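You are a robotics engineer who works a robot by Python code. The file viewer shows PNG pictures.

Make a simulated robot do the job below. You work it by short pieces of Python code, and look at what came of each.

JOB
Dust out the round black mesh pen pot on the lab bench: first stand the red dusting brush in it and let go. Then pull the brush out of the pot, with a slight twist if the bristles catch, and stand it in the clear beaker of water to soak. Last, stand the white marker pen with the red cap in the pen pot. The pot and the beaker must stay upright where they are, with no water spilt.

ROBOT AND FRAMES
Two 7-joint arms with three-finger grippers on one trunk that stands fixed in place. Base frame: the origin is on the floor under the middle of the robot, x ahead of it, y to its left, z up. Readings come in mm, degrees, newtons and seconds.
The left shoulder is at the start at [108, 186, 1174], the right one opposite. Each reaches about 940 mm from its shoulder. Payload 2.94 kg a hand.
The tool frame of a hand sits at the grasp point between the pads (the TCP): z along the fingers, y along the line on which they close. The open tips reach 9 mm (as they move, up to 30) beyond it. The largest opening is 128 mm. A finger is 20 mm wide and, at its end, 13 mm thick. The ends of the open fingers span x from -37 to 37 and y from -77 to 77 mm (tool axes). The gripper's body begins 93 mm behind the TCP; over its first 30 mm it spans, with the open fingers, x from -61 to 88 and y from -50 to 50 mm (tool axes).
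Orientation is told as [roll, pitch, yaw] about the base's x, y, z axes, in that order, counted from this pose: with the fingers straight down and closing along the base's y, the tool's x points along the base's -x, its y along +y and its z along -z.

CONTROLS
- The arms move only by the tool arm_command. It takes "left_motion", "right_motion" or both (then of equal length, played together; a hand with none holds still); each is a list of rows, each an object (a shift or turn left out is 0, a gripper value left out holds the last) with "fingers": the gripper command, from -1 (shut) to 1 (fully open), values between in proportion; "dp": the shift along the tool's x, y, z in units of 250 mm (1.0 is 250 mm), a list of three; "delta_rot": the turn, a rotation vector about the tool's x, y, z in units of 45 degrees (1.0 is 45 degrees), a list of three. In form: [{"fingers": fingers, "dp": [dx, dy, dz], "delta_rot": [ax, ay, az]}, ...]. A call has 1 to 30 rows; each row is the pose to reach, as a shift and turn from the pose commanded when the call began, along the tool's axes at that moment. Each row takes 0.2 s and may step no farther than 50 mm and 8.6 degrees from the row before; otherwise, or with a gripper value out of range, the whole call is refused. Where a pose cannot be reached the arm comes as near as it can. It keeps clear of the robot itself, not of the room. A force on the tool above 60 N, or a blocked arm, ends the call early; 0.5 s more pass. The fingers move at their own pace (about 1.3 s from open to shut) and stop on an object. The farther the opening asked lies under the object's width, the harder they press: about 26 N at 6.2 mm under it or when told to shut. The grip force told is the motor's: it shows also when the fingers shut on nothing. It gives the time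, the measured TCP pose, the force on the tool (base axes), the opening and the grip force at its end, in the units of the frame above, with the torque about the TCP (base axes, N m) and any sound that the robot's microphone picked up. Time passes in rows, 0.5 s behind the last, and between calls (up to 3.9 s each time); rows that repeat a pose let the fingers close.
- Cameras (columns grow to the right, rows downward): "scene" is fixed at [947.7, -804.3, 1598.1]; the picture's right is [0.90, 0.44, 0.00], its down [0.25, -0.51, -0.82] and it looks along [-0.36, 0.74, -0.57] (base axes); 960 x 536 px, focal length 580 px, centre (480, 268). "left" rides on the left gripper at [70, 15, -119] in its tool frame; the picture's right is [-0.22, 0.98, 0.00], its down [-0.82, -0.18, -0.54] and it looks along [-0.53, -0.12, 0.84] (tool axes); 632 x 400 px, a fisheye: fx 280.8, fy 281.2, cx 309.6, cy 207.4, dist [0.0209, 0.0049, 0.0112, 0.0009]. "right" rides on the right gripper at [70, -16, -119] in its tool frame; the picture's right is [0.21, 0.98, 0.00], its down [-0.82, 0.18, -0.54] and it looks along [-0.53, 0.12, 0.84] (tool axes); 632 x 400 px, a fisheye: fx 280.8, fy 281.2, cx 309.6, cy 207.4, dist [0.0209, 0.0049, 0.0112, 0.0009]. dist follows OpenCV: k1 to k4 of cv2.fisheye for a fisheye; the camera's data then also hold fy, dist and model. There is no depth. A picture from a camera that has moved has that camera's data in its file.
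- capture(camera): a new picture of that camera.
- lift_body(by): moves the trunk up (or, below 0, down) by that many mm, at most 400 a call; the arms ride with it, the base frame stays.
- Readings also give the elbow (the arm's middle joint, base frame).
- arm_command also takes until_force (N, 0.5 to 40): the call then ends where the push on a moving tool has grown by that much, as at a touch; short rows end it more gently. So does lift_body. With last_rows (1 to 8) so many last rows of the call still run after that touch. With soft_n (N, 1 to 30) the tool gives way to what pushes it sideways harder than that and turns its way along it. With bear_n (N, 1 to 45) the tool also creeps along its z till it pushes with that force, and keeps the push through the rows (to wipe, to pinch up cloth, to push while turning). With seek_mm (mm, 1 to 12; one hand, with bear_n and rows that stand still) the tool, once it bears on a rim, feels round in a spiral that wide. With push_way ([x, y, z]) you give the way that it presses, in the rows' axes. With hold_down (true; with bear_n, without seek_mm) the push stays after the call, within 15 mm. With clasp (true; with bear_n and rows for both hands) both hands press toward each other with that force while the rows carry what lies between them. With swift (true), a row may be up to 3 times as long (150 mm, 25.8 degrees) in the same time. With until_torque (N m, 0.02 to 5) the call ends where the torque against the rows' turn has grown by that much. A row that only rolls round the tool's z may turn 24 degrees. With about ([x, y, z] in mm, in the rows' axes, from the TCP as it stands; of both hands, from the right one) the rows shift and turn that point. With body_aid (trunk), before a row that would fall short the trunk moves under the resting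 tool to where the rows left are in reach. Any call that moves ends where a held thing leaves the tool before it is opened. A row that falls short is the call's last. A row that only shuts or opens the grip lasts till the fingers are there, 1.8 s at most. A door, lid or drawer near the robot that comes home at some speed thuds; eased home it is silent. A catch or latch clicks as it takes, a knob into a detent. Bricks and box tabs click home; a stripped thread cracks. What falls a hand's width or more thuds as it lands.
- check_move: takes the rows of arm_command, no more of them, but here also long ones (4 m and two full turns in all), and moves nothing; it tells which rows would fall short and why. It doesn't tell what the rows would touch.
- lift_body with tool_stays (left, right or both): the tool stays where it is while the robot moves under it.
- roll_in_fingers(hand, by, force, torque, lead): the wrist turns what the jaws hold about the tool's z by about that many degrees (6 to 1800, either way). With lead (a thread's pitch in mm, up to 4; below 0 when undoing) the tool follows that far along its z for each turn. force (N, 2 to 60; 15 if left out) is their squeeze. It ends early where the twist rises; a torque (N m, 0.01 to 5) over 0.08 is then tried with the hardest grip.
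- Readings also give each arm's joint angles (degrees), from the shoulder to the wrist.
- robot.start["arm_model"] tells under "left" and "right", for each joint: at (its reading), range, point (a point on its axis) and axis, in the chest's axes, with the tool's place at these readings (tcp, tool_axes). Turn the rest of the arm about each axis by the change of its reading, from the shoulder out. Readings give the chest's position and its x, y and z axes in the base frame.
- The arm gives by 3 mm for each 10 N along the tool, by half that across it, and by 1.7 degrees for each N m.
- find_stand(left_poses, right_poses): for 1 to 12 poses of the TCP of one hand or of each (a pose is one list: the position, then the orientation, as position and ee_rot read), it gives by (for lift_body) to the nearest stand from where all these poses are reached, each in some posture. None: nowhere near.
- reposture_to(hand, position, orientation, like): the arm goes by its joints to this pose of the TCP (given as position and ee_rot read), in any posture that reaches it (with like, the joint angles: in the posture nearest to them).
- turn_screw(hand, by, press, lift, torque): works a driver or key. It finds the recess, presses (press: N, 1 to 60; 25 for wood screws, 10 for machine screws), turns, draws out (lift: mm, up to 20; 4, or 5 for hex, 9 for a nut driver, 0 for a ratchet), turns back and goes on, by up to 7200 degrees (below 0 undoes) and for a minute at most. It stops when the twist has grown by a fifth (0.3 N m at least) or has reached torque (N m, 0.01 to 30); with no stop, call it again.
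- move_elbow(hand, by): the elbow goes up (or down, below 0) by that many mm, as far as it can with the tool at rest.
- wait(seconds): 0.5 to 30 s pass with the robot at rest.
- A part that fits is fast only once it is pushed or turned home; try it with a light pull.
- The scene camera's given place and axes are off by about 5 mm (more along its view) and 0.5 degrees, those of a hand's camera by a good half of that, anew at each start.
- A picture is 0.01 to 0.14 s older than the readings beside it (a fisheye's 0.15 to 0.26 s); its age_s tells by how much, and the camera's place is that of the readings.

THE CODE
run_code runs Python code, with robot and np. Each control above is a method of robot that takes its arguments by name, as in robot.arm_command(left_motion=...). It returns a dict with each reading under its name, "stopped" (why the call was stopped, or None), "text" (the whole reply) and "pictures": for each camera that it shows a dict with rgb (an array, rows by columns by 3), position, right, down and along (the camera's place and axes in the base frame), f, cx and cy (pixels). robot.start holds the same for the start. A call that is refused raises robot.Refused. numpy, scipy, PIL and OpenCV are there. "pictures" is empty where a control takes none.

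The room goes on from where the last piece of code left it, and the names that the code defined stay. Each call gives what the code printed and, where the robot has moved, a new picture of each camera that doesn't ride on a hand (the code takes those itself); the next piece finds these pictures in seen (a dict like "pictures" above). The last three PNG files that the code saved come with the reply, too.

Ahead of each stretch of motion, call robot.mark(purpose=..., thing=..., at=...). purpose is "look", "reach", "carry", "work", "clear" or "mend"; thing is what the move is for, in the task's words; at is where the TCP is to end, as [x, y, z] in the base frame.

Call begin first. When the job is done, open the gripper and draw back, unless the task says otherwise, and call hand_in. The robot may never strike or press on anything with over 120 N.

Request:
begin()

```text
The code runs in /workdir/runs/start0.
time: 0.0
left_position: [369.3, 185.9, 1274.7]
left_ee_rot: [-0.2, 0.0, 0.1]
left_ft_force: [0.4, 0.5, 0.3]
left_ft_torque: [0.02, 0.03, -0.03]
left_opening: 128.0
left_grip_force: 0.2
left_joint angles: [157.4, 87.8, -71.1, 115.4, 137.7, -115.2, 74.5]
left_elbow: [269.8, 461.5, 1348.2]
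right_position: [464.5, -150.3, 1244.6]
right_ee_rot: [-0.1, 0.0, 0.0]
right_ft_force: [-0.4, -0.1, -0.1]
right_ft_torque: [0.01, 0.0, -0.02]
right_opening: 128.2
right_grip_force: 0.1
right_joint angles: [141.2, 76.8, -62.5, 105.7, -55.8, 115.2, -108.9]
right_elbow: [342.9, -420.3, 1322.0]
trunk travel left (down, up): [-362.0, 185.0]
chest position: [65.0, -0.4, 1155.7]
chest axes: [[0.854, 0.0, -0.5203], [0.0, 1.0, 0.0], [0.5203, 0.0, 0.854]]
at 0 s; pictures: scene
```

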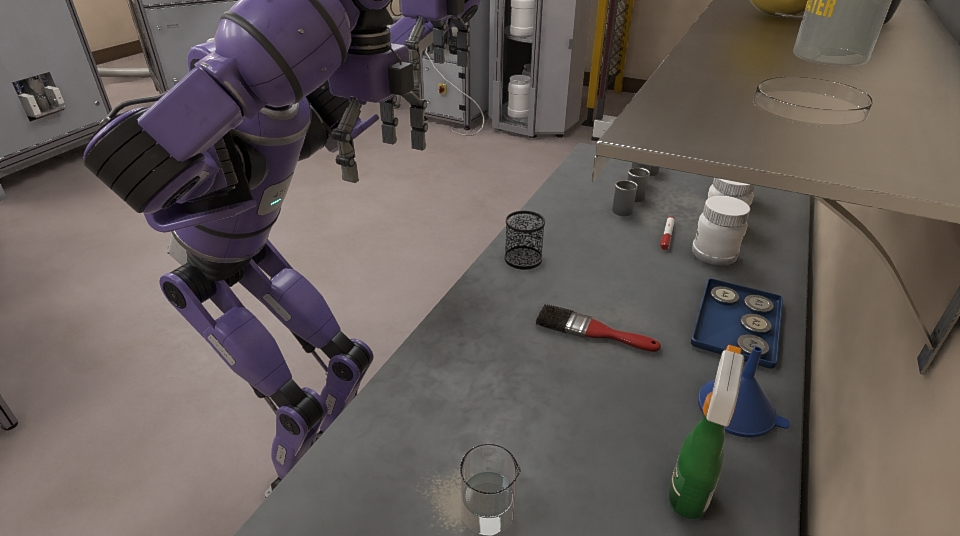

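```python
from PIL import Image
import cv2, json
print(robot.start.keys())
print(robot.start['arm_model'])
P0={}
for c in ['scene','left','right']:
    r=robot.capture(camera=c)
    p=r['pictures'][c]; P0[c]=p
    print(c,{k:v for k,v in p.items() if k!='rgb'})
    Image.fromarray(p['rgb']).resize((p['rgb'].shape[1]*2,p['rgb'].shape[0]*2),Image.LANCZOS).save(c+'0.png')
print(r['text'])
```

```text
dict_keys(['stopped', 'text', 'time', 'left_position', 'left_ee_rot', 'left_ft_force', 'left_ft_torque', 'left_opening', 'left_grip_force', 'left_joint angles', 'left_elbow', 'right_position', 'right_ee_rot', 'right_ft_force', 'right_ft_torque', 'right_opening', 'right_grip_force', 'right_joint angles', 'right_elbow', 'trunk travel left (down, up)', 'chest position', 'chest axes', 'pictures', 'arm_model'])
{'left': {'at': [157.39, 87.83, -71.12, 115.36, 137.66, -115.17, 74.5], 'range': [[-66.0, 170.0], [-23.0, 147.0], [-147.0, 147.0], [2.0, 144.0], [-164.0, 164.0], [-115.0, 115.0], [-172.0, 172.0]], 'point': [[20.0, 125.6, 0.0], [28.3, 186.3, 39.6], [42.2, 274.9, 102.0], [76.1, 463.4, 272.9], [78.7, 384.8, 352.7], [75.4, 185.7, 464.8], [104.0, 185.7, 417.8]], 'axis': [[0.0, -0.9553, -0.2955], [-0.9232, -0.1136, 0.3672], [-0.1274, -0.8109, -0.5711], [0.9909, -0.0783, -0.1099], [0.0144, 0.8714, -0.4905], [-0.8228, -0.2684, -0.501], [-0.5204, 0.0012, 0.8539]], 'slides': [False, False, False, False, False, False, False], 'tcp': [199.3, 185.4, 261.5], 'tool_axes': [[-0.8539, -0.0011, -0.5204], [-0.0003, 1.0, -0.0016], [0.5204, -0.0012, -0.8539]]}, 'right': {'at': [141.22, 76.78, -62.51, 105.66, -55.8, 115.16, -108.89], 'range': [[-66.0, 170.0], [-23.0, 147.0], [-147.0, 147.0], [2.0, 144.0], [-164.0, 164.0], [-115.0, 115.0], [-172.0, 172.0]], 'point': [[20.0, -125.6, 0.0], [33.5, -187.3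, 36.7], [68.1, -264.5, 105.7], [152.6, -423.1, 288.9], [166.3, -346.6, 369.5], [173.0, -151.0, 487.4], [201.6, -151.0, 440.5]], 'axis': [[0.0, -0.9553, 0.2955], [0.7796, -0.1851, -0.5983], [0.317, -0.7073, 0.6318], [-0.9409, -0.1507, 0.3033], [0.0293, 0.856, 0.5162], [-0.8079, 0.3243, -0.492], [0.5203, 0.0005, -0.854]], 'slides': [False, False, False, False, False, False, False], 'tcp': [296.8, -150.9, 284.2], 'tool_axes': [[-0.854, 0.0007, -0.5203], [0.0003, 1.0, 0.0008], [0.5203, 0.0005, -0.854]]}}
scene {'position': array([ 947.7, -804.3, 1598.1]), 'right': array([0.8994, 0.4371, 0.    ]), 'down': array([ 0.25  , -0.5143, -0.8204]), 'along': array([-0.3586,  0.7378, -0.5718]), 'f': 580.2, 'cx': 480.0, 'cy': 268.0, 'age_s': 0.097}
left {'position': array([ 299.5,  200. , 1393.8]), 'right': array([ 0.2131,  0.977 , -0.001 ]), 'down': array([ 0.8221, -0.1788,  0.5405]), 'along': array([ 0.5279, -0.116 , -0.8414]), 'f': 280.8, 'cx': 309.6, 'cy': 207.4, 'fy': 281.2, 'dist': array([0.0209, 0.0049, 0.0112, 0.0009]), 'model': 'fisheye', 'age_s': 0.181}
right {'position': array([ 393.8, -166.7, 1362.7]), 'right': array([-2.142e-01,  9.768e-01, -6.000e-04]), 'down': array([0.821 , 0.1804, 0.5416]), 'along': array([ 0.5291,  0.1155, -0.8406]), 'f': 280.8, 'cx': 309.6, 'cy': 207.4, 'fy': 281.2, 'dist': array([0.0209, 0.0049, 0.0112, 0.0009]), 'model': 'fisheye', 'age_s': 0.205}
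taken
at 0 s; pictures: scene0.png, left0.png, right0.png
```

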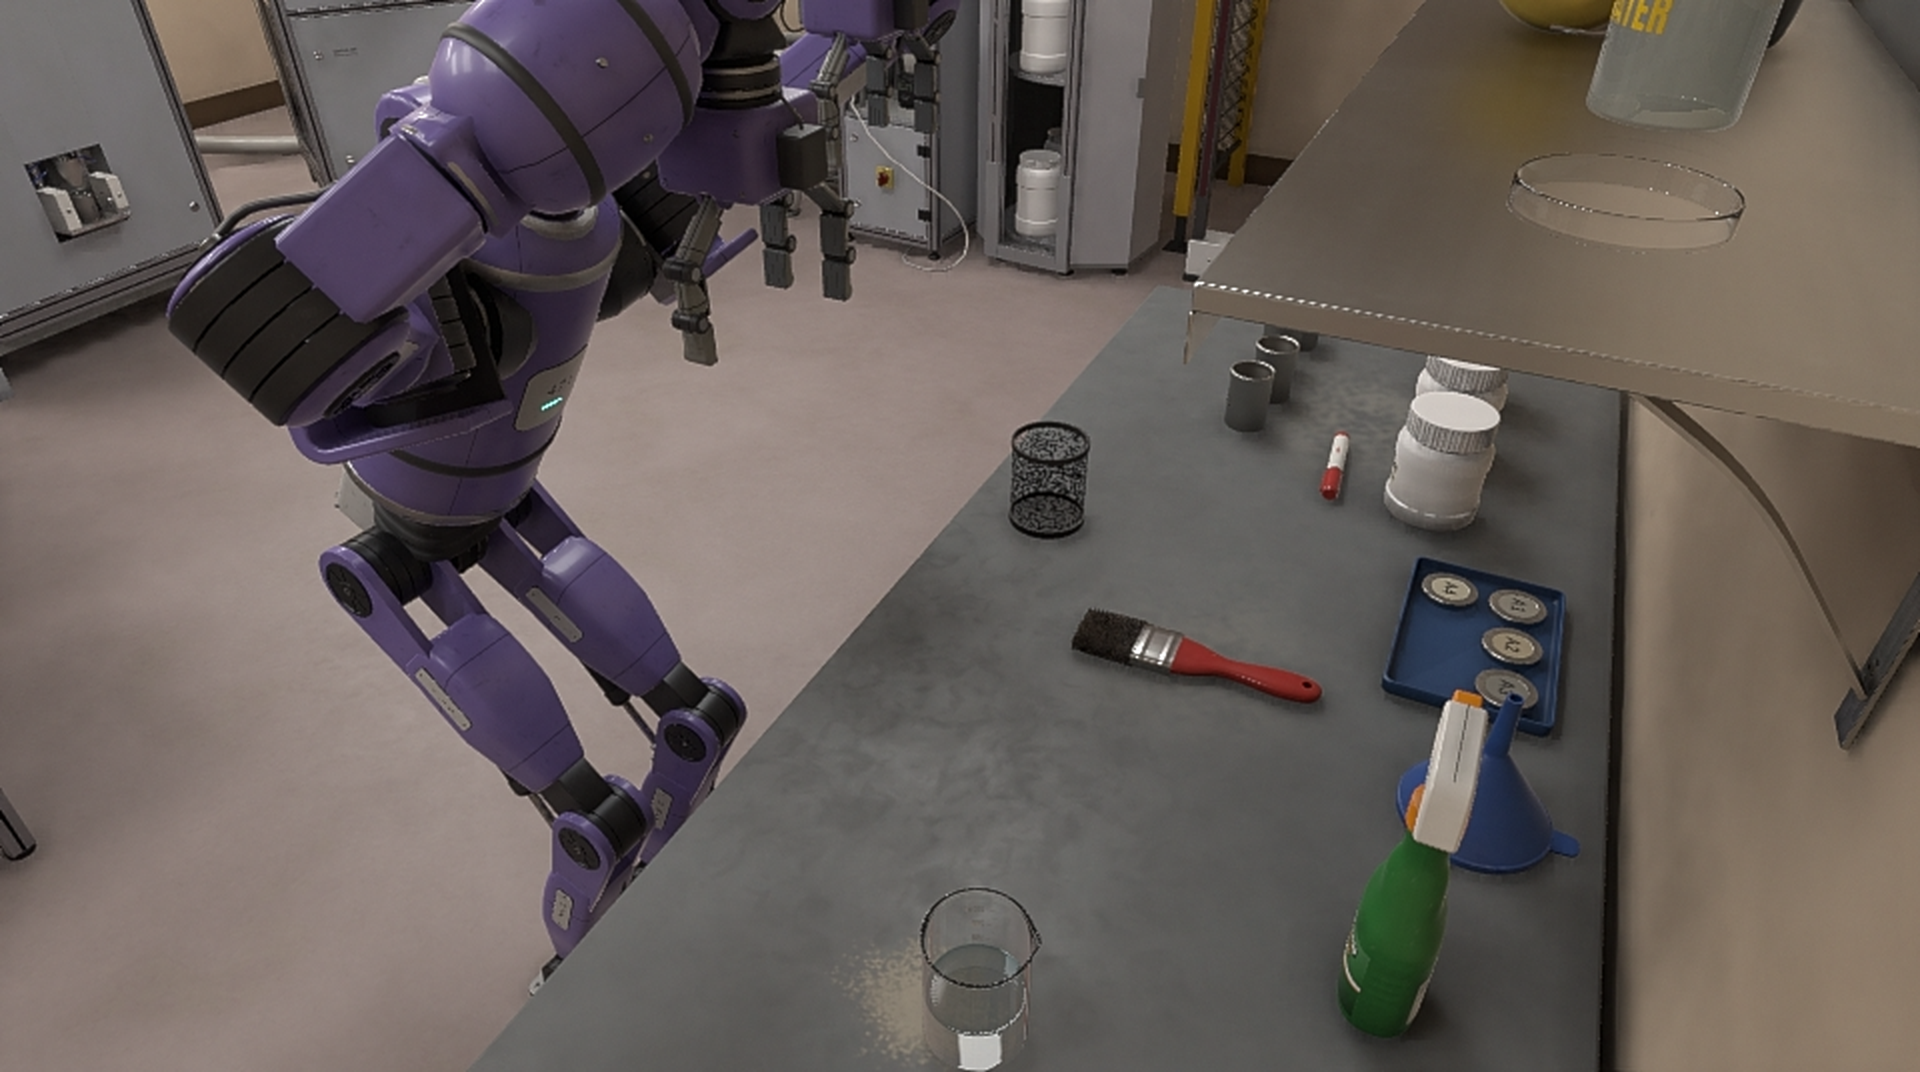

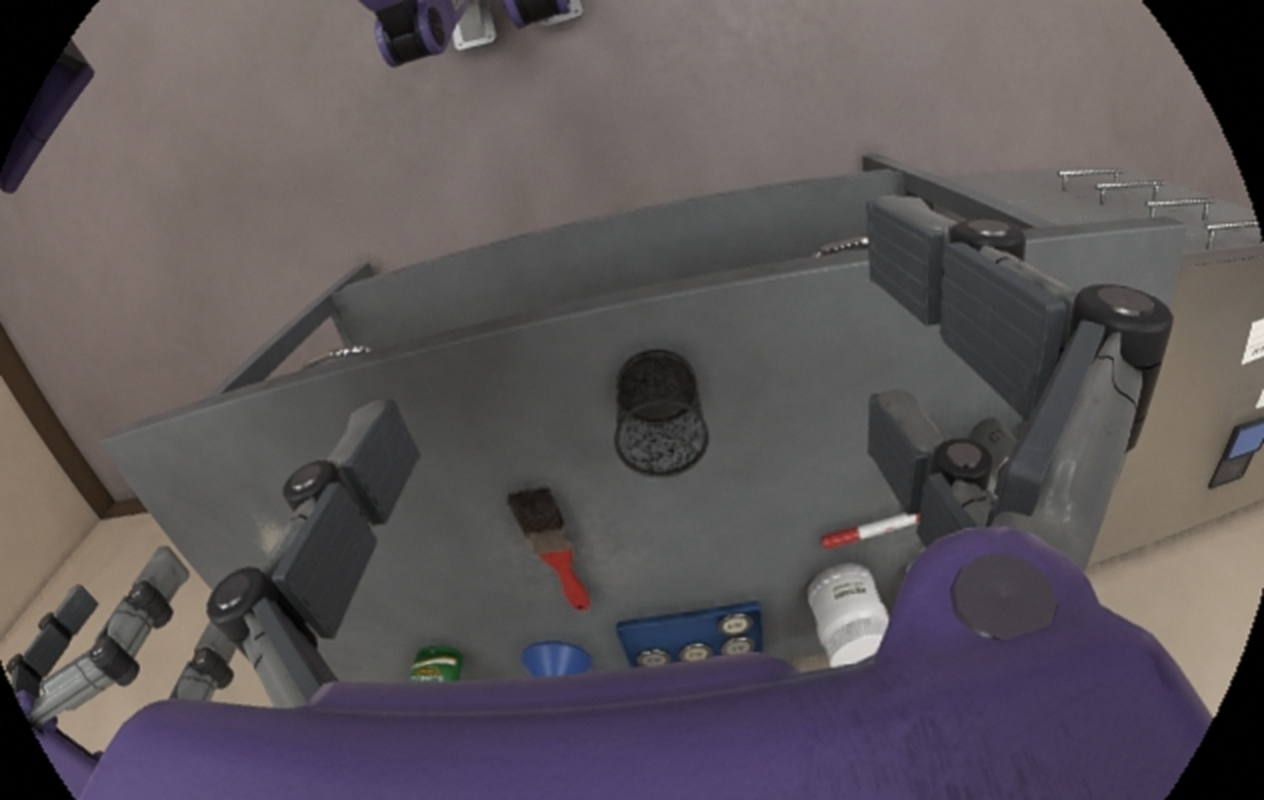

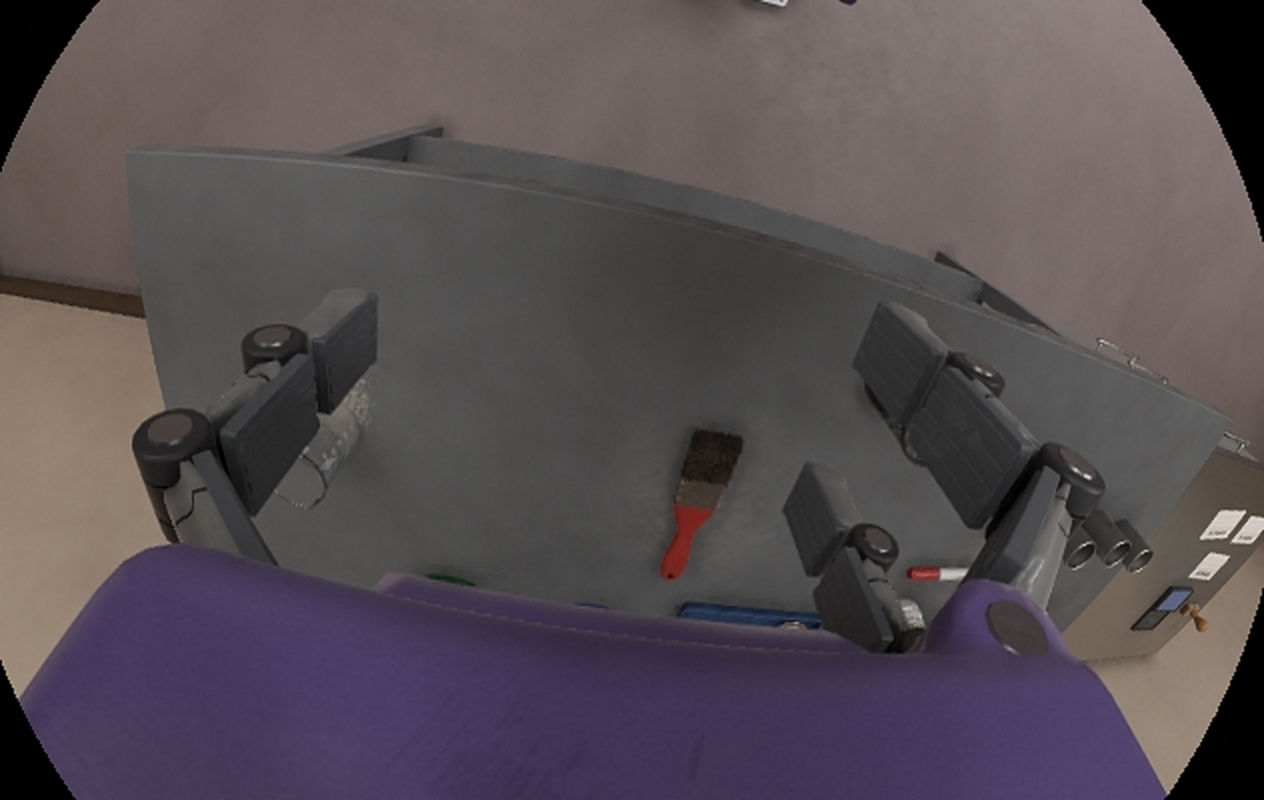

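```python
from scipy.spatial.transform import Rotation as Rot, Slerp
from scipy.optimize import least_squares
from PIL import ImageDraw
np.set_printoptions(precision=2,suppress=True)
def ray(p,u,v):
    if p.get('model')=='fisheye':
        K=np.array([[p['f'],0,p['cx']],[0,p['fy'],p['cy']],[0,0,1.]])
        x,y=cv2.fisheye.undistortPoints(np.array([[[u,v]]],float),K,np.array(p['dist']))[0,0]
    else:
        x=(u-p['cx'])/p['f']; y=(v-p['cy'])/p['f']
    d=x*np.array(p['right'])+y*np.array(p['down'])+np.array(p['along'])
    return np.array(p['position']),d/np.linalg.norm(d)
def proj(p,X):
    X=np.atleast_2d(X)-p['position']
    c=np.stack([X@p['right'],X@p['down'],X@p['along']],1)
    if p.get('model')=='fisheye':
        r=np.hypot(c[:,0],c[:,1]); th=np.arctan2(r,c[:,2]); k=p['dist']
        td=th*(1+k[0]*th**2+k[1]*th**4+k[2]*th**6+k[3]*th**8)
        return np.stack([p['cx']+p['f']*td*c[:,0]/r,p['cy']+p['fy']*td*c[:,1]/r],1)
    return np.stack([p['cx']+p['f']*c[:,0]/c[:,2],p['cy']+p['f']*c[:,1]/c[:,2]],1)
def onz(p,u,v,z):
    o,d=ray(p,u,v); return o+d*(z-o[2])/d[2]
def tri(obs):
    A=np.zeros((3,3));b=np.zeros(3);rs=[]
    for p,u,v in obs:
        o,d=ray(p,u,v);M=np.eye(3)-np.outer(d,d);A+=M;b+=M@o;rs.append((o,M))
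    X=np.linalg.solve(A,b)
    return X,np.array([np.linalg.norm(M@(X-o)) for o,M in rs])
def crop(p,x0,y0,x1,y1,s=6,pts=None,step=10):
    im=Image.fromarray(p['rgb']).crop((x0,y0,x1,y1)).resize(((x1-x0)*s,(y1-y0)*s),Image.BICUBIC)
    d=ImageDraw.Draw(im)
    for x in range((x0//step+1)*step,x1,step):
        d.line([((x-x0+.5)*s,0),((x-x0+.5)*s,6)],fill='yellow'); d.text(((x-x0+.5)*s-8,7),str(x),fill='yellow')
    for y in range((y0//step+1)*step,y1,step):
        d.line([(0,(y-y0+.5)*s),(6,(y-y0+.5)*s)],fill='yellow'); d.text((8,(y-y0+.5)*s-5),str(y),fill='yellow')
    if pts is not None:
        for u,v in proj(p,np.array(pts)):
            a,b=(u-x0+.5)*s,(v-y0+.5)*s
            d.ellipse([a-1.5,b-1.5,a+1.5,b+1.5],fill='cyan')
    return im
def mont(ims,name,vert=False):
    if vert:
        W=max(i.width for i in ims);H=sum(i.height for i in ims)
    else:
        W=sum(i.width for i in ims);H=max(i.height for i in ims)
    m=Image.new('RGB',(W,H));o=0
    for i in ims:
        m.paste(i,(0,o) if vert else (o,0)); o+=i.height if vert else i.width
    m.save(name)
S,L,R_=P0['scene'],P0['left'],P0['right']
print('hole',tri([(S,654,342.5),(L,290.5,302),(R_,335,287)]))
print('cap',tri([(S,665,247),(L,411,271.5),(R_,454,286.5)]))
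print('potb',tri([(S,523,257),(L,328,193)]))
print('pott',tri([(S,525,221),(L,330.5,218)]))
mont([crop(S,520,290,680,370,8),crop(S,640,200,800,270,8)],'a.png',True)
mont([crop(S,490,200,560,280,9),crop(S,445,435,535,536,8)],'b.png')
mont([crop(L,240,165,370,315,6),crop(R_,310,200,390,300,8)],'c.png')
```

```text
hole (array([892.31,  11.4 , 908.49]), array([2.65, 5.02, 5.61]))
cap (array([847.84, 341.58, 906.05]), array([3.72, 6.33, 5.06]))
potb (array([578.6 , 174.14, 902.88]), array([3.27, 3.27]))
pott (array([578.13, 174.27, 992.14]), array([2.54, 2.54]))
at 0 s; pictures: a.png, b.png, c.png
```

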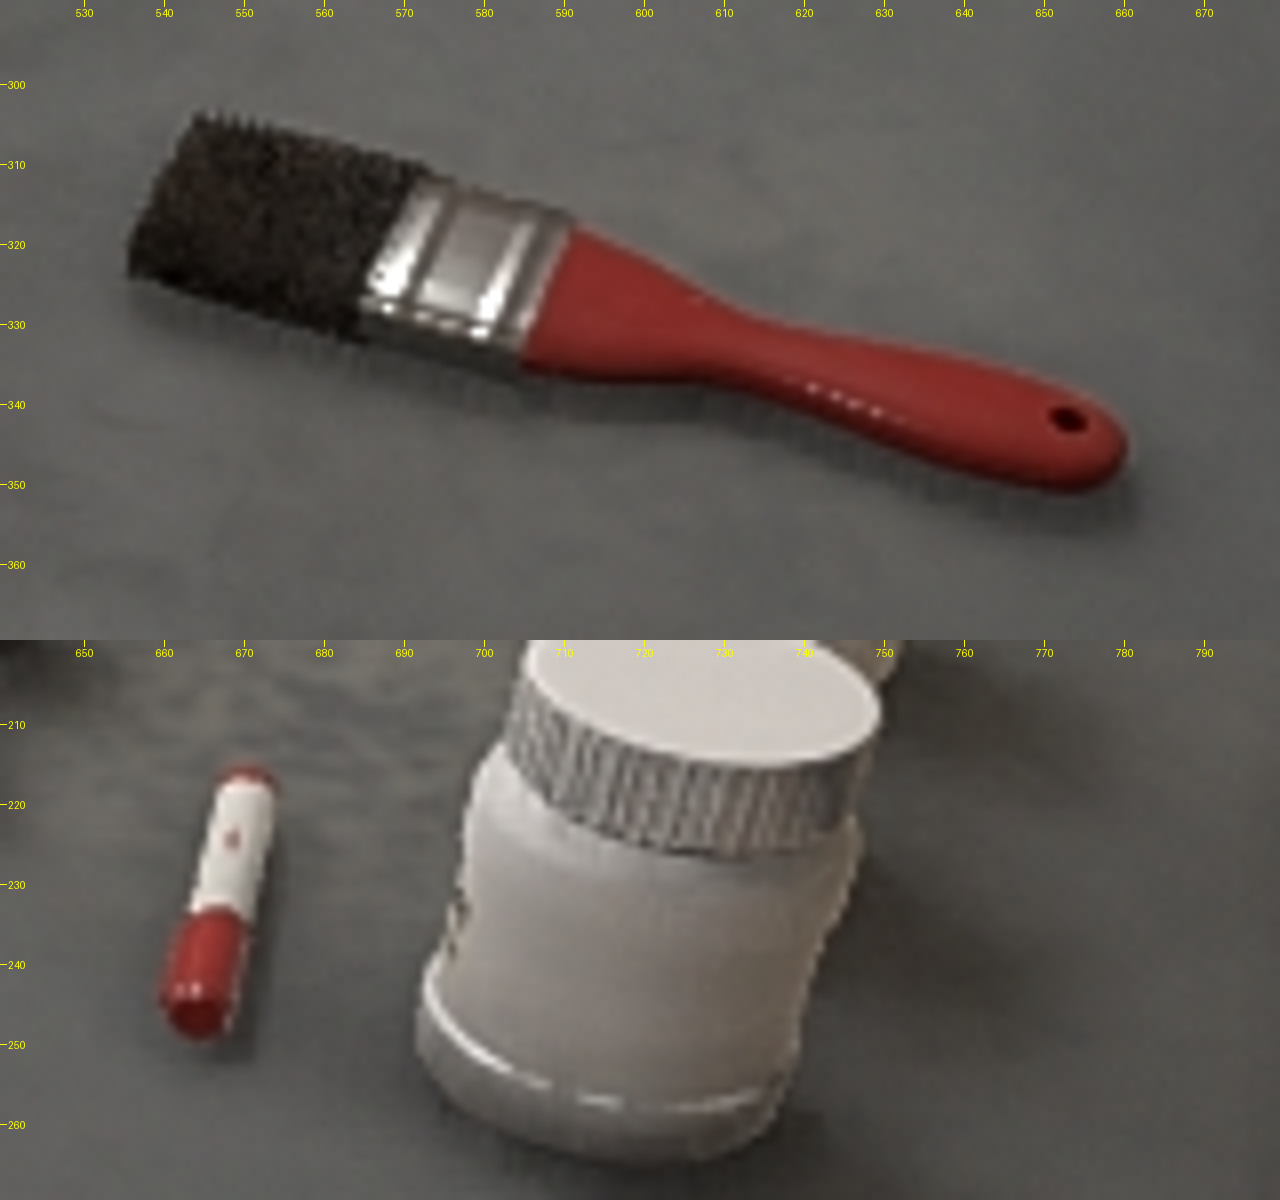

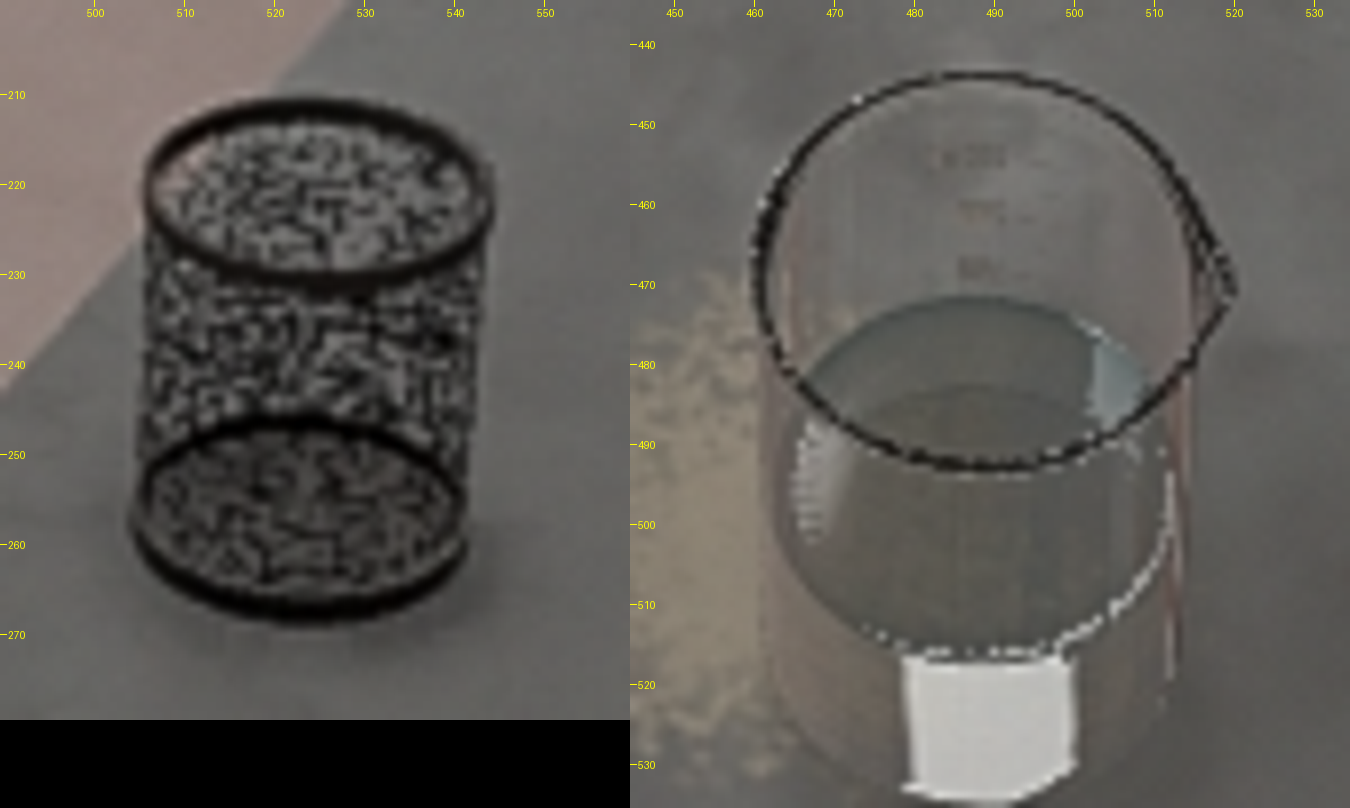

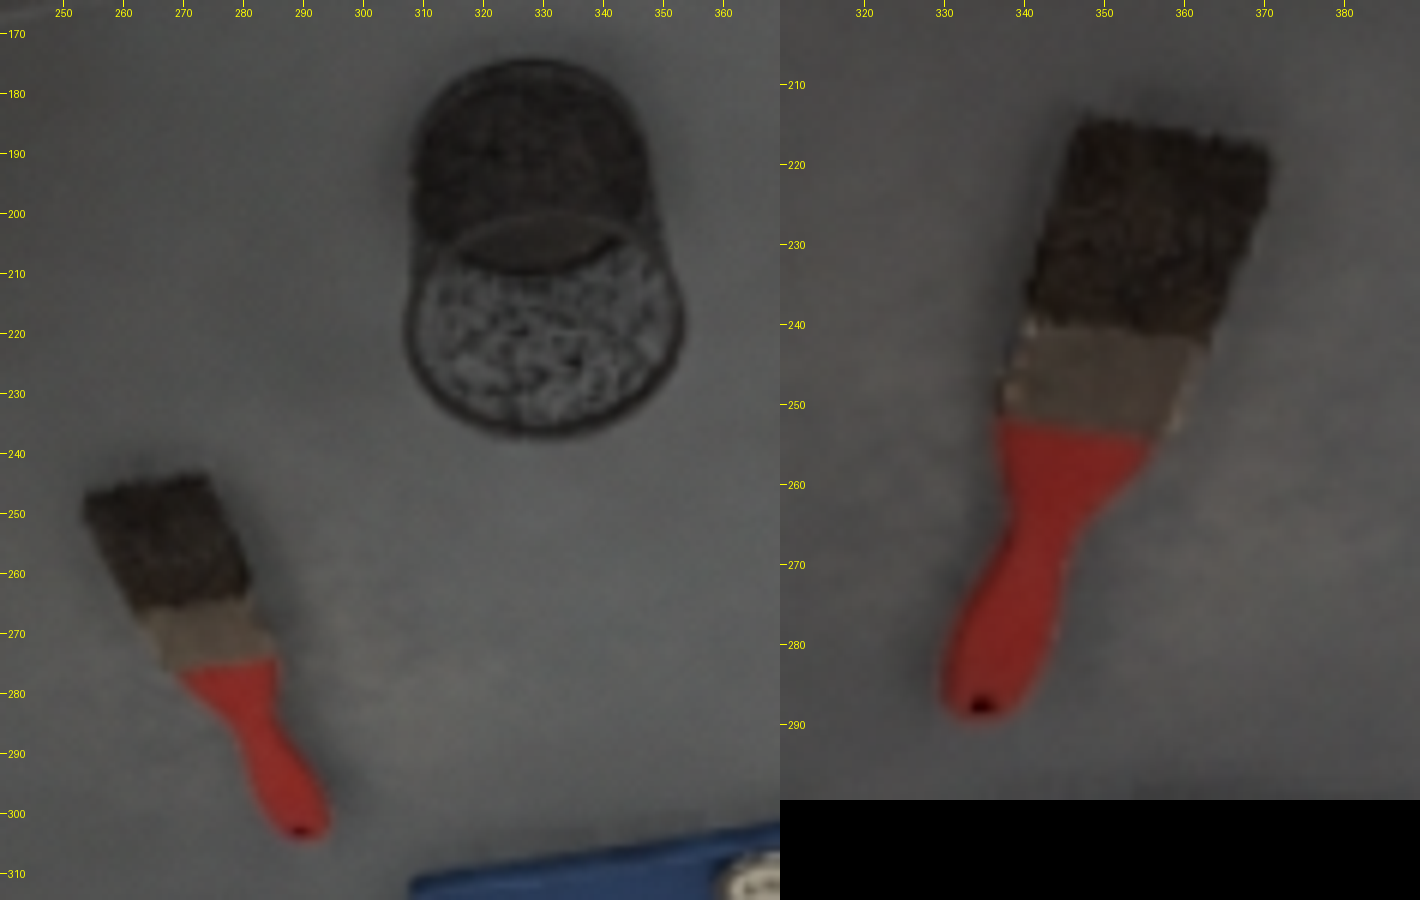

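```python
print('hole',tri([(S,653,341.7),(L,289.5,303),(R_,334.7,287.7)]),tri([(L,289.5,303),(R_,334.7,287.7)]))
print('ferr mid',tri([(S,588,325),(L,277,275.5),(R_,346.5,253.2)]),tri([(L,277,275.5),(R_,346.5,253.2)]))
print('ferr2 mid',tri([(S,568,319),(L,271.5,265.3),(R_,352,240.7)]),tri([(L,271.5,265.3),(R_,352,240.7)]))
zt=897
for n,(u,v) in dict(back1=(811,200),back2=(800,530),front1=(236,535),front2=(580,144),jar=(715,250),jar2=(728,225),spray=(690,500),funnel=(738,405),tray1=(692,345),tray2=(709,283),tray3=(776,367),cup=(624,209),beak=(487,512)).items():
    print(n,onz(S,u,v,zt))
for z in [1300,1350,1400,1450]:
    print(z,onz(S,597,141,z),onz(S,713,0,z),onz(S,959,204,z),onz(S,925,0,z),onz(S,959,45,z))
mont([crop(R_,110,170,220,280,8),crop(L,390,235,480,340,8)],'a.png')
mont([crop(S,560,0,960,400,3)],'b.png')
mont([crop(S,300,30,480,200,6)],'c.png')
```

```text
hole (array([890.75,   9.28, 912.29]), array([2.59, 5.01, 4.96])) (array([905.57,   9.24, 900.41]), array([1.77, 1.77]))
ferr mid (array([776.75,   5.33, 911.05]), array([4.49, 7.54, 6.12])) (array([793.03,   5.68, 895.56]), array([2.83, 2.83]))
ferr2 mid (array([738.75,   4.18, 912.8 ]), array([4.21, 6.43, 4.63])) (array([750.84,   4.69, 900.79]), array([2.36, 2.36]))
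back1 [1132.24  739.61  897.  ]
back2 [1133.97 -248.76  897.  ]
front1 [ 488.5  -569.96  897.  ]
front2 [493.2  828.01 897.  ]
jar [945.04 390.14 897.  ]
jar2 [957.73 516.61 897.  ]
spray [ 999.82 -266.42  897.  ]
funnel [1039.63  -61.79  897.  ]
tray1 [951.01  49.84 897.  ]
tray2 [951.07 256.23 897.  ]
tray3 [1088.46   55.63  897.  ]
cup [716.86 485.69 897.  ]
beak [ 762.17 -401.46  897.  ]
1300 [ 771.41  -91.   1300.  ] [ 773.2   974.71 1300.  ] [1168.41  -88.7  1300.  ] [1281.19 1221.59 1300.  ] [1282.25  702.4  1300.  ]
1350 [ 800.98 -210.64 1350.  ] [ 802.47  676.32 1350.  ] [1131.39 -208.73 1350.  ] [1225.25  881.79 1350.  ] [1226.13  449.68 1350.  ]
1400 [ 830.55 -330.28 1400.  ] [ 831.74  377.93 1400.  ] [1094.37 -328.75 1400.  ] [1169.32  541.99 1400.  ] [1170.02  196.96 1400.  ]
1450 [ 860.12 -449.92 1450.  ] [ 861.     79.54 1450.  ] [1057.35 -448.78 1450.  ] [1113.38  202.19 1450.  ] [1113.91  -55.75 1450.  ]
at 0 s; pictures: a.png, b.png, c.png
```

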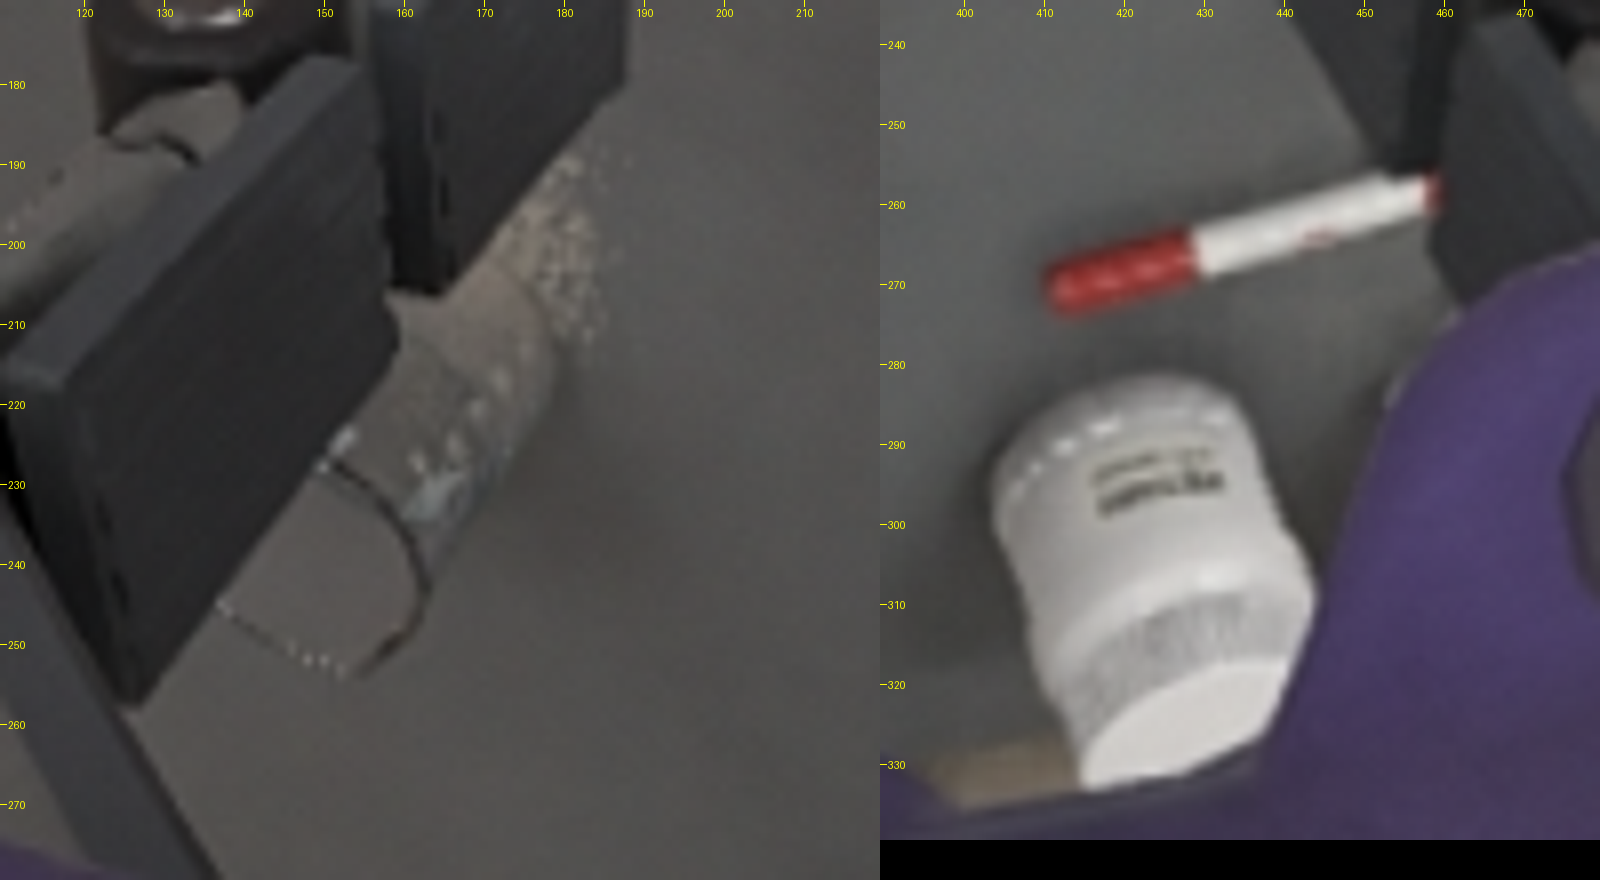

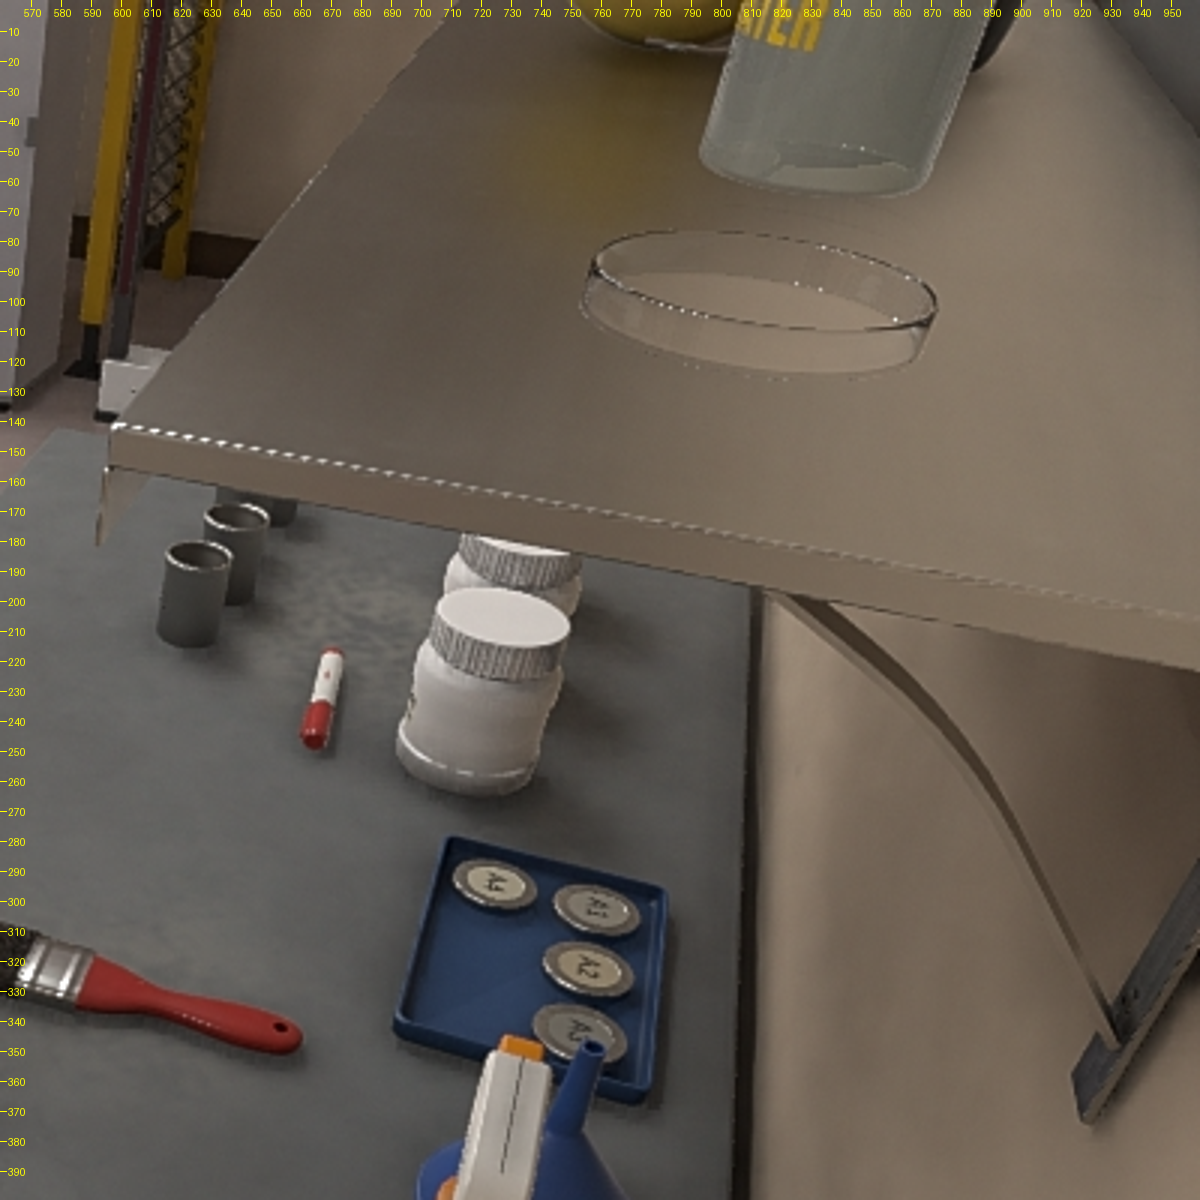

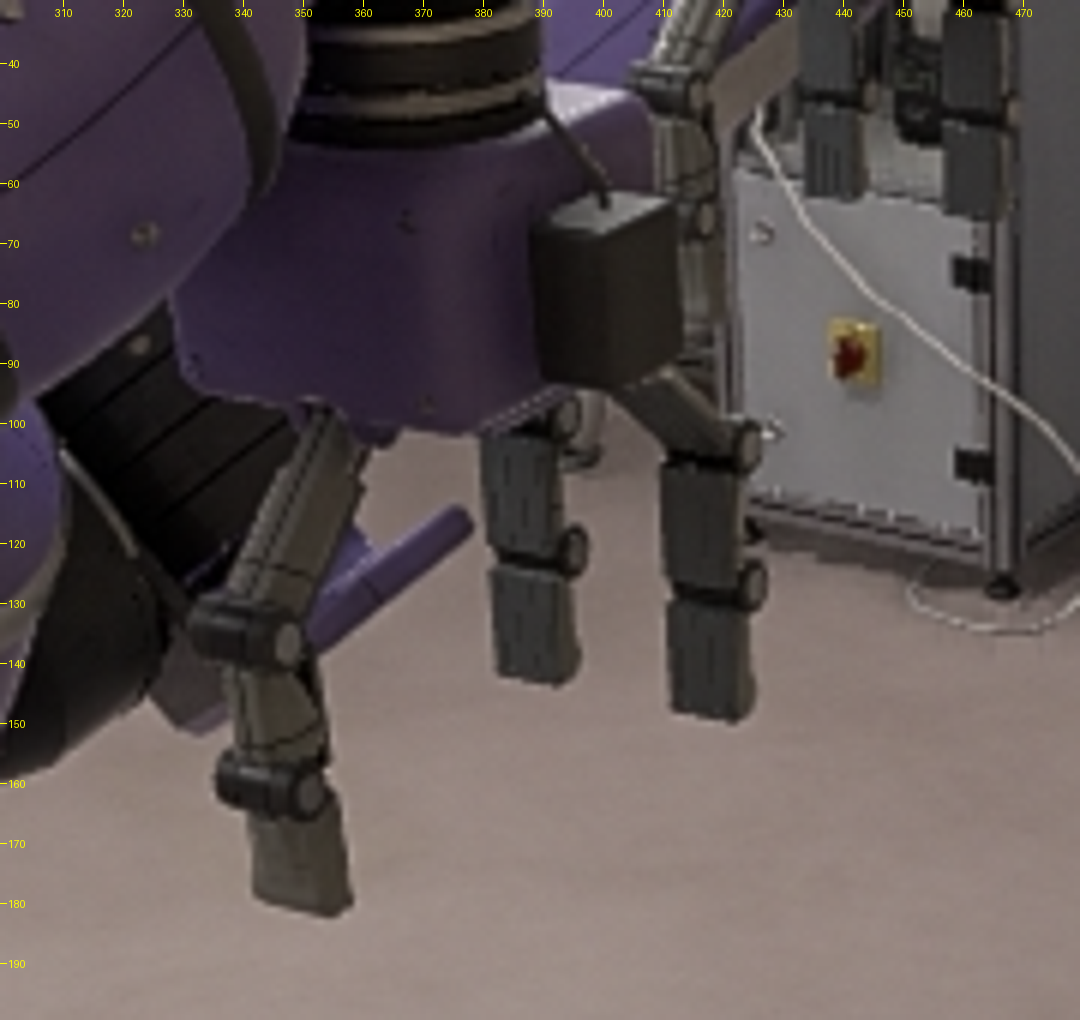

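```python
R0=np.diag([-1.,1,-1])
def e2R(e): return Rot.from_euler('xyz',e,degrees=True).as_matrix()@R0
def R2e(R): return Rot.from_matrix(R@R0.T).as_euler('xyz',degrees=True)
def Rz(a): return Rot.from_euler('z',a,degrees=True).as_matrix()
def Ry(a): return Rot.from_euler('y',a,degrees=True).as_matrix()
def Rx(a): return Rot.from_euler('x',a,degrees=True).as_matrix()
import warnings; warnings.filterwarnings('ignore')
def pose(p,R): return [float(x) for x in list(p)+list(R2e(R))]
print('marker',tri([(S,664,246.5),(L,411,271)]),tri([(S,670,218.5),(L,459,258)]))
print(onz(L,411,271,906),onz(L,459,258,906),onz(S,664,246.5,906),onz(S,670,218.5,906))
def circfit(obs,x0):
    def f(x):
        out=[]
        for p,pts in obs:
            t=np.linspace(0,2*np.pi,720)
            q=proj(p,np.stack([x[0]+x[3]*np.cos(t),x[1]+x[3]*np.sin(t),x[2]+0*t],1))
            for u,v in pts:
                d=np.hypot(q[:,0]-u,q[:,1]-v);i=d.argmin()
                tn=q[(i+1)%719]-q[i-1 if i else 718]; tn/=np.linalg.norm(tn)
                out.append(tn[0]*(v-q[i,1])-tn[1]*(u-q[i,0]))
        return np.array(out)
    s=least_squares(f,x0,diff_step=1e-4); return s.x,np.sqrt(np.mean(s.fun**2))
bS=[(488,443.7),(473,447),(463,457),(460.5,468),(464,480),(474,489.5),(488,493),(502,490),(508,450.5),(500,446)]
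bR=[(151,228),(158,233),(162.5,242),(160,250),(137,245),(146,250.5)]
print('beaker',circfit([(S,bS),(R_,bR)],[762,-401,1000,35]))
pS=[(506,220.5),(524,211.5),(543,221),(525,230.5),(511,227),(538,228),(512,214),(536,214)]
pL=[(307.5,219),(330,236.5),(353,218),(330,200.3),(314,231.5),(346,231.5)]
print('pot',circfit([(S,pS),(L,pL)],[578,174,992,40]))
for name,kw in dict(
 brushR=dict(right_poses=[pose([850,8,915],R0)]),
 brushR2=dict(right_poses=[pose([870,8,915],R0)]),
 brushL=dict(left_poses=[pose([850,8,915],R0)]),
 potR0=dict(right_poses=[pose([578,174,1070],Ry(-90)@R0)]),
 potR45=dict(right_poses=[pose([578,174,1070],Rz(45)@Ry(-90)@R0)]),
 beak=dict(right_poses=[pose([762,-401,1070],Ry(-90)@R0)]),
 mark=dict(left_poses=[pose([848,375,915],Rz(90)@R0)]),
 mark2=dict(left_poses=[pose([848,375,915],Rz(-90)@R0)]),
).items():
    print(name,robot.find_stand(**kw)['text'])
```

```text
marker (array([844.06, 343.86, 908.17]), array([4.21, 4.21])) (array([832.25, 475.8 , 909.2 ]), array([5.6, 5.6]))
[852.06 347.44 906.  ] [843.13 482.71 906.  ] [842.06 340.44 906.  ] [829.92 471.22 906.  ]
beaker (array([ 763.84, -403.03,  994.39,   34.57]), np.float64(0.549325242463222))
pot (array([579.61, 173.28, 993.28,  39.32]), np.float64(1.3069582083101203))
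brushR by: None
brushR2 by: None
brushL by: None
potR0 by: 0.0
potR45 by: 0.0
beak by: 0.0
mark by: None
mark2 by: None
at 0 s; pictures: scene
```

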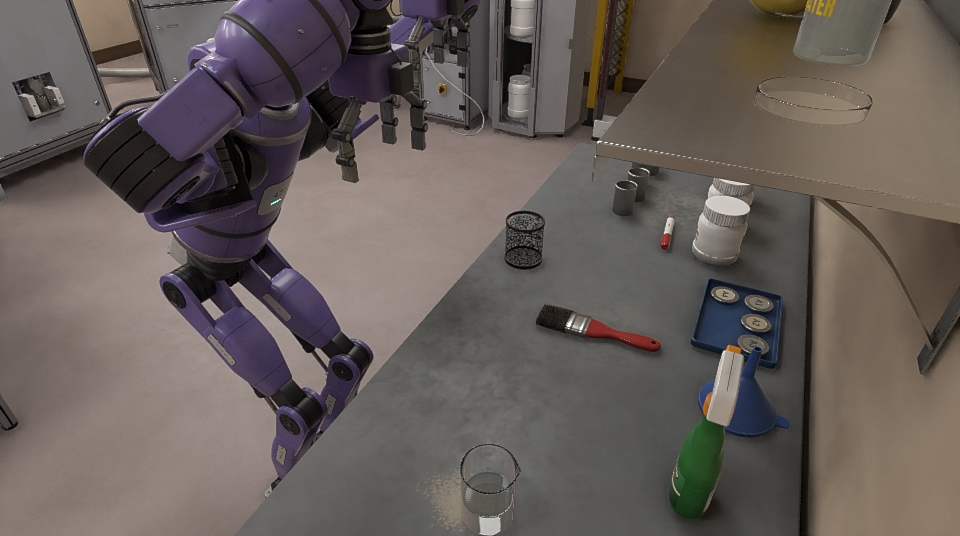

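```python
import time
t=time.time()
for x in [790,810,830,850,870]:
    print(x,[ (a,robot.find_stand(right_poses=[pose([x,8,915],Ry(-a)@R0)])['text']) for a in [0,5,10,15,20,25,30]])
print(time.time()-t)
for y in [370,410,450]:
  for yaw in [90,-90]:
    print(y,yaw,[ (a,robot.find_stand(left_poses=[pose([845,y,915],Ry(-a)@Rz(yaw)@R0)])['text']) for a in [0,5,10,15,20,25,30]])
```

```text
790 [(0, 'by: None'), (5, 'by: None'), (10, 'by: -100.0'), (15, 'by: -100.0'), (20, 'by: -100.0'), (25, 'by: -100.0'), (30, 'by: -200.0')]
810 [(0, 'by: None'), (5, 'by: None'), (10, 'by: -200.0'), (15, 'by: -100.0'), (20, 'by: -100.0'), (25, 'by: -200.0'), (30, 'by: -200.0')]
830 [(0, 'by: None'), (5, 'by: None'), (10, 'by: None'), (15, 'by: -200.0'), (20, 'by: -200.0'), (25, 'by: -200.0'), (30, 'by: -200.0')]
850 [(0, 'by: None'), (5, 'by: None'), (10, 'by: None'), (15, 'by: None'), (20, 'by: -200.0'), (25, 'by: -200.0'), (30, 'by: -200.0')]
870 [(0, 'by: None'), (5, 'by: None'), (10, 'by: None'), (15, 'by: None'), (20, 'by: None'), (25, 'by: -200.0'), (30, 'by: -200.0')]
4.608110666275024
370 90 [(0, 'by: None'), (5, 'by: None'), (10, 'by: None'), (15, 'by: None'), (20, 'by: -200.0'), (25, 'by: -200.0'), (30, 'by: -200.0')]
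370 -90 [(0, 'by: None'), (5, 'by: None'), (10, 'by: None'), (15, 'by: None'), (20, 'by: -200.0'), (25, 'by: -200.0'), (30, 'by: -200.0')]
410 90 [(0, 'by: None'), (5, 'by: None'), (10, 'by: None'), (15, 'by: None'), (20, 'by: None'), (25, 'by: -200.0'), (30, 'by: -200.0')]
410 -90 [(0, 'by: None'), (5, 'by: None'), (10, 'by: None'), (15, 'by: None'), (20, 'by: None'), (25, 'by: -200.0'), (30, 'by: -200.0')]
450 90 [(0, 'by: None'), (5, 'by: None'), (10, 'by: None'), (15, 'by: None'), (20, 'by: None'), (25, 'by: -200.0'), (30, 'by: -200.0')]
450 -90 [(0, 'by: None'), (5, 'by: None'), (10, 'by: None'), (15, 'by: None'), (20, 'by: None'), (25, 'by: -200.0'), (30, 'by: -200.0')]
at 0 s; pictures: scene
```

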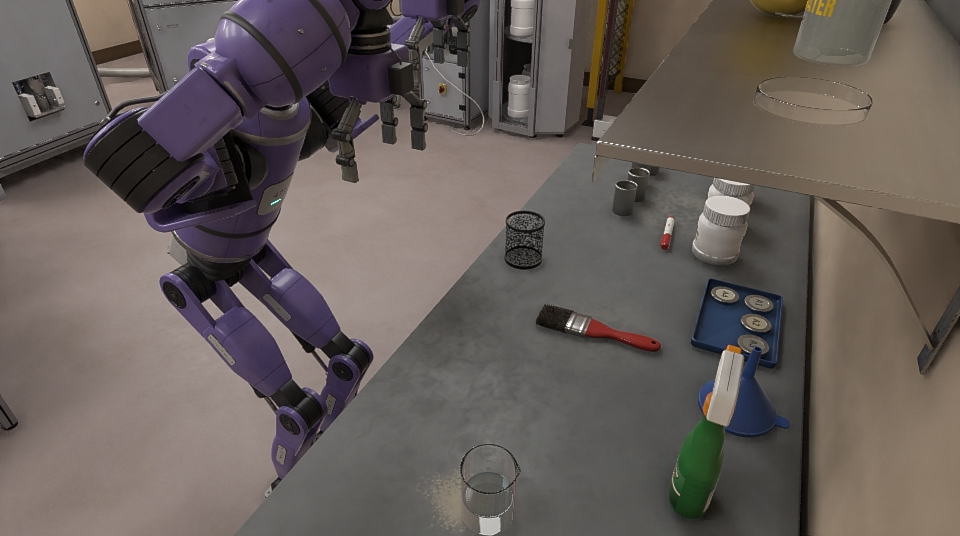

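```python
ST=dict(robot.start)
def cur(h): return np.array(ST[h+'_position'],float),e2R(ST[h+'_ee_rot'])
def row(p0,Ra,p,R,f=None):
    d=dict(dp=[float(v) for v in Ra.T@(np.array(p)-p0)/250],delta_rot=[float(v) for v in Rot.from_matrix(Ra.T@R).as_rotvec(degrees=True)/45])
    if f is not None: d['fingers']=float(f)
    return d
def chk(h,wps):
    p0,Ra=cur(h)
    return robot.check_move(**{h+'_motion':[row(p0,Ra,w[0],w[1]) for w in wps]})['text']
for x in [760,780,800,830,850]:
    print(x,chk('right',[([650,-80,1100],R0),([x,8,925],R0)]))
AM=robot.start['arm_model']
def fk(h,q,st=None):
    st=st or ST
    m=AM[h];Rr=np.eye(3);t=np.zeros(3);pts=[]
    for i in range(7):
        a=np.array(m['axis'][i]);a=a/np.linalg.norm(a);p=np.array(m['point'][i])
        pts.append(Rr@p+t)
        Ri=Rot.from_rotvec(a*np.radians(q[i]-m['at'][i])).as_matrix()
        t=t+Rr@(p-Ri@p);Rr=Rr@Ri
    C=np.array(st['chest axes']).T;c=np.array(st['chest position'])
    return C@(Rr@np.array(m['tcp'])+t)+c, C@Rr@np.array(m['tool_axes']).T, np.array(pts)@C.T+c
print(fk('right',ST['right_joint angles']))
```

```text
760 every row is in reach
780 every row is in reach
800 right hand would fall short: row 2 (row 2: the arm is stretched; short by 18.0 mm and 0.0 degrees; the last pose is in reach with the trunk moved by -100.0 mm; with body_aid the robot looks for a place from which the rows are in reach)
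830 right hand would fall short: row 2 (row 2: the arm is stretched; short by 56.0 mm and 0.0 degrees; no clear posture reaches the last pose from here; it does with the tool turned by [21.0, -21.0, 0.0] degrees about the base axes; with body_aid the robot looks for a place from which the rows are in reach)
850 right hand would fall short: row 2 (row 2: the arm is stretched; short by 81.0 mm and 0.0 degrees; no clear posture reaches the last pose from here; it does with the tool turned by [0.0, -30.0, 0.0] degrees about the base axes; with body_aid the robot looks for a place from which the rows are in reach)
(array([ 466.17, -151.57, 1243.82]), array([[-1.,  0., -0.],
       [ 0.,  1., -0.],
       [ 0., -0., -1.]]), array([[  82.08, -126.  , 1145.29],
       [ 112.71, -187.7 , 1169.6 ],
       [ 178.14, -264.93, 1210.51],
       [ 345.58, -423.61, 1322.94],
       [ 399.2 , -347.08, 1384.62],
       [ 466.24, -151.44, 1481.77],
       [ 466.25, -151.49, 1426.83]]))
at 0 s; pictures: scene
```

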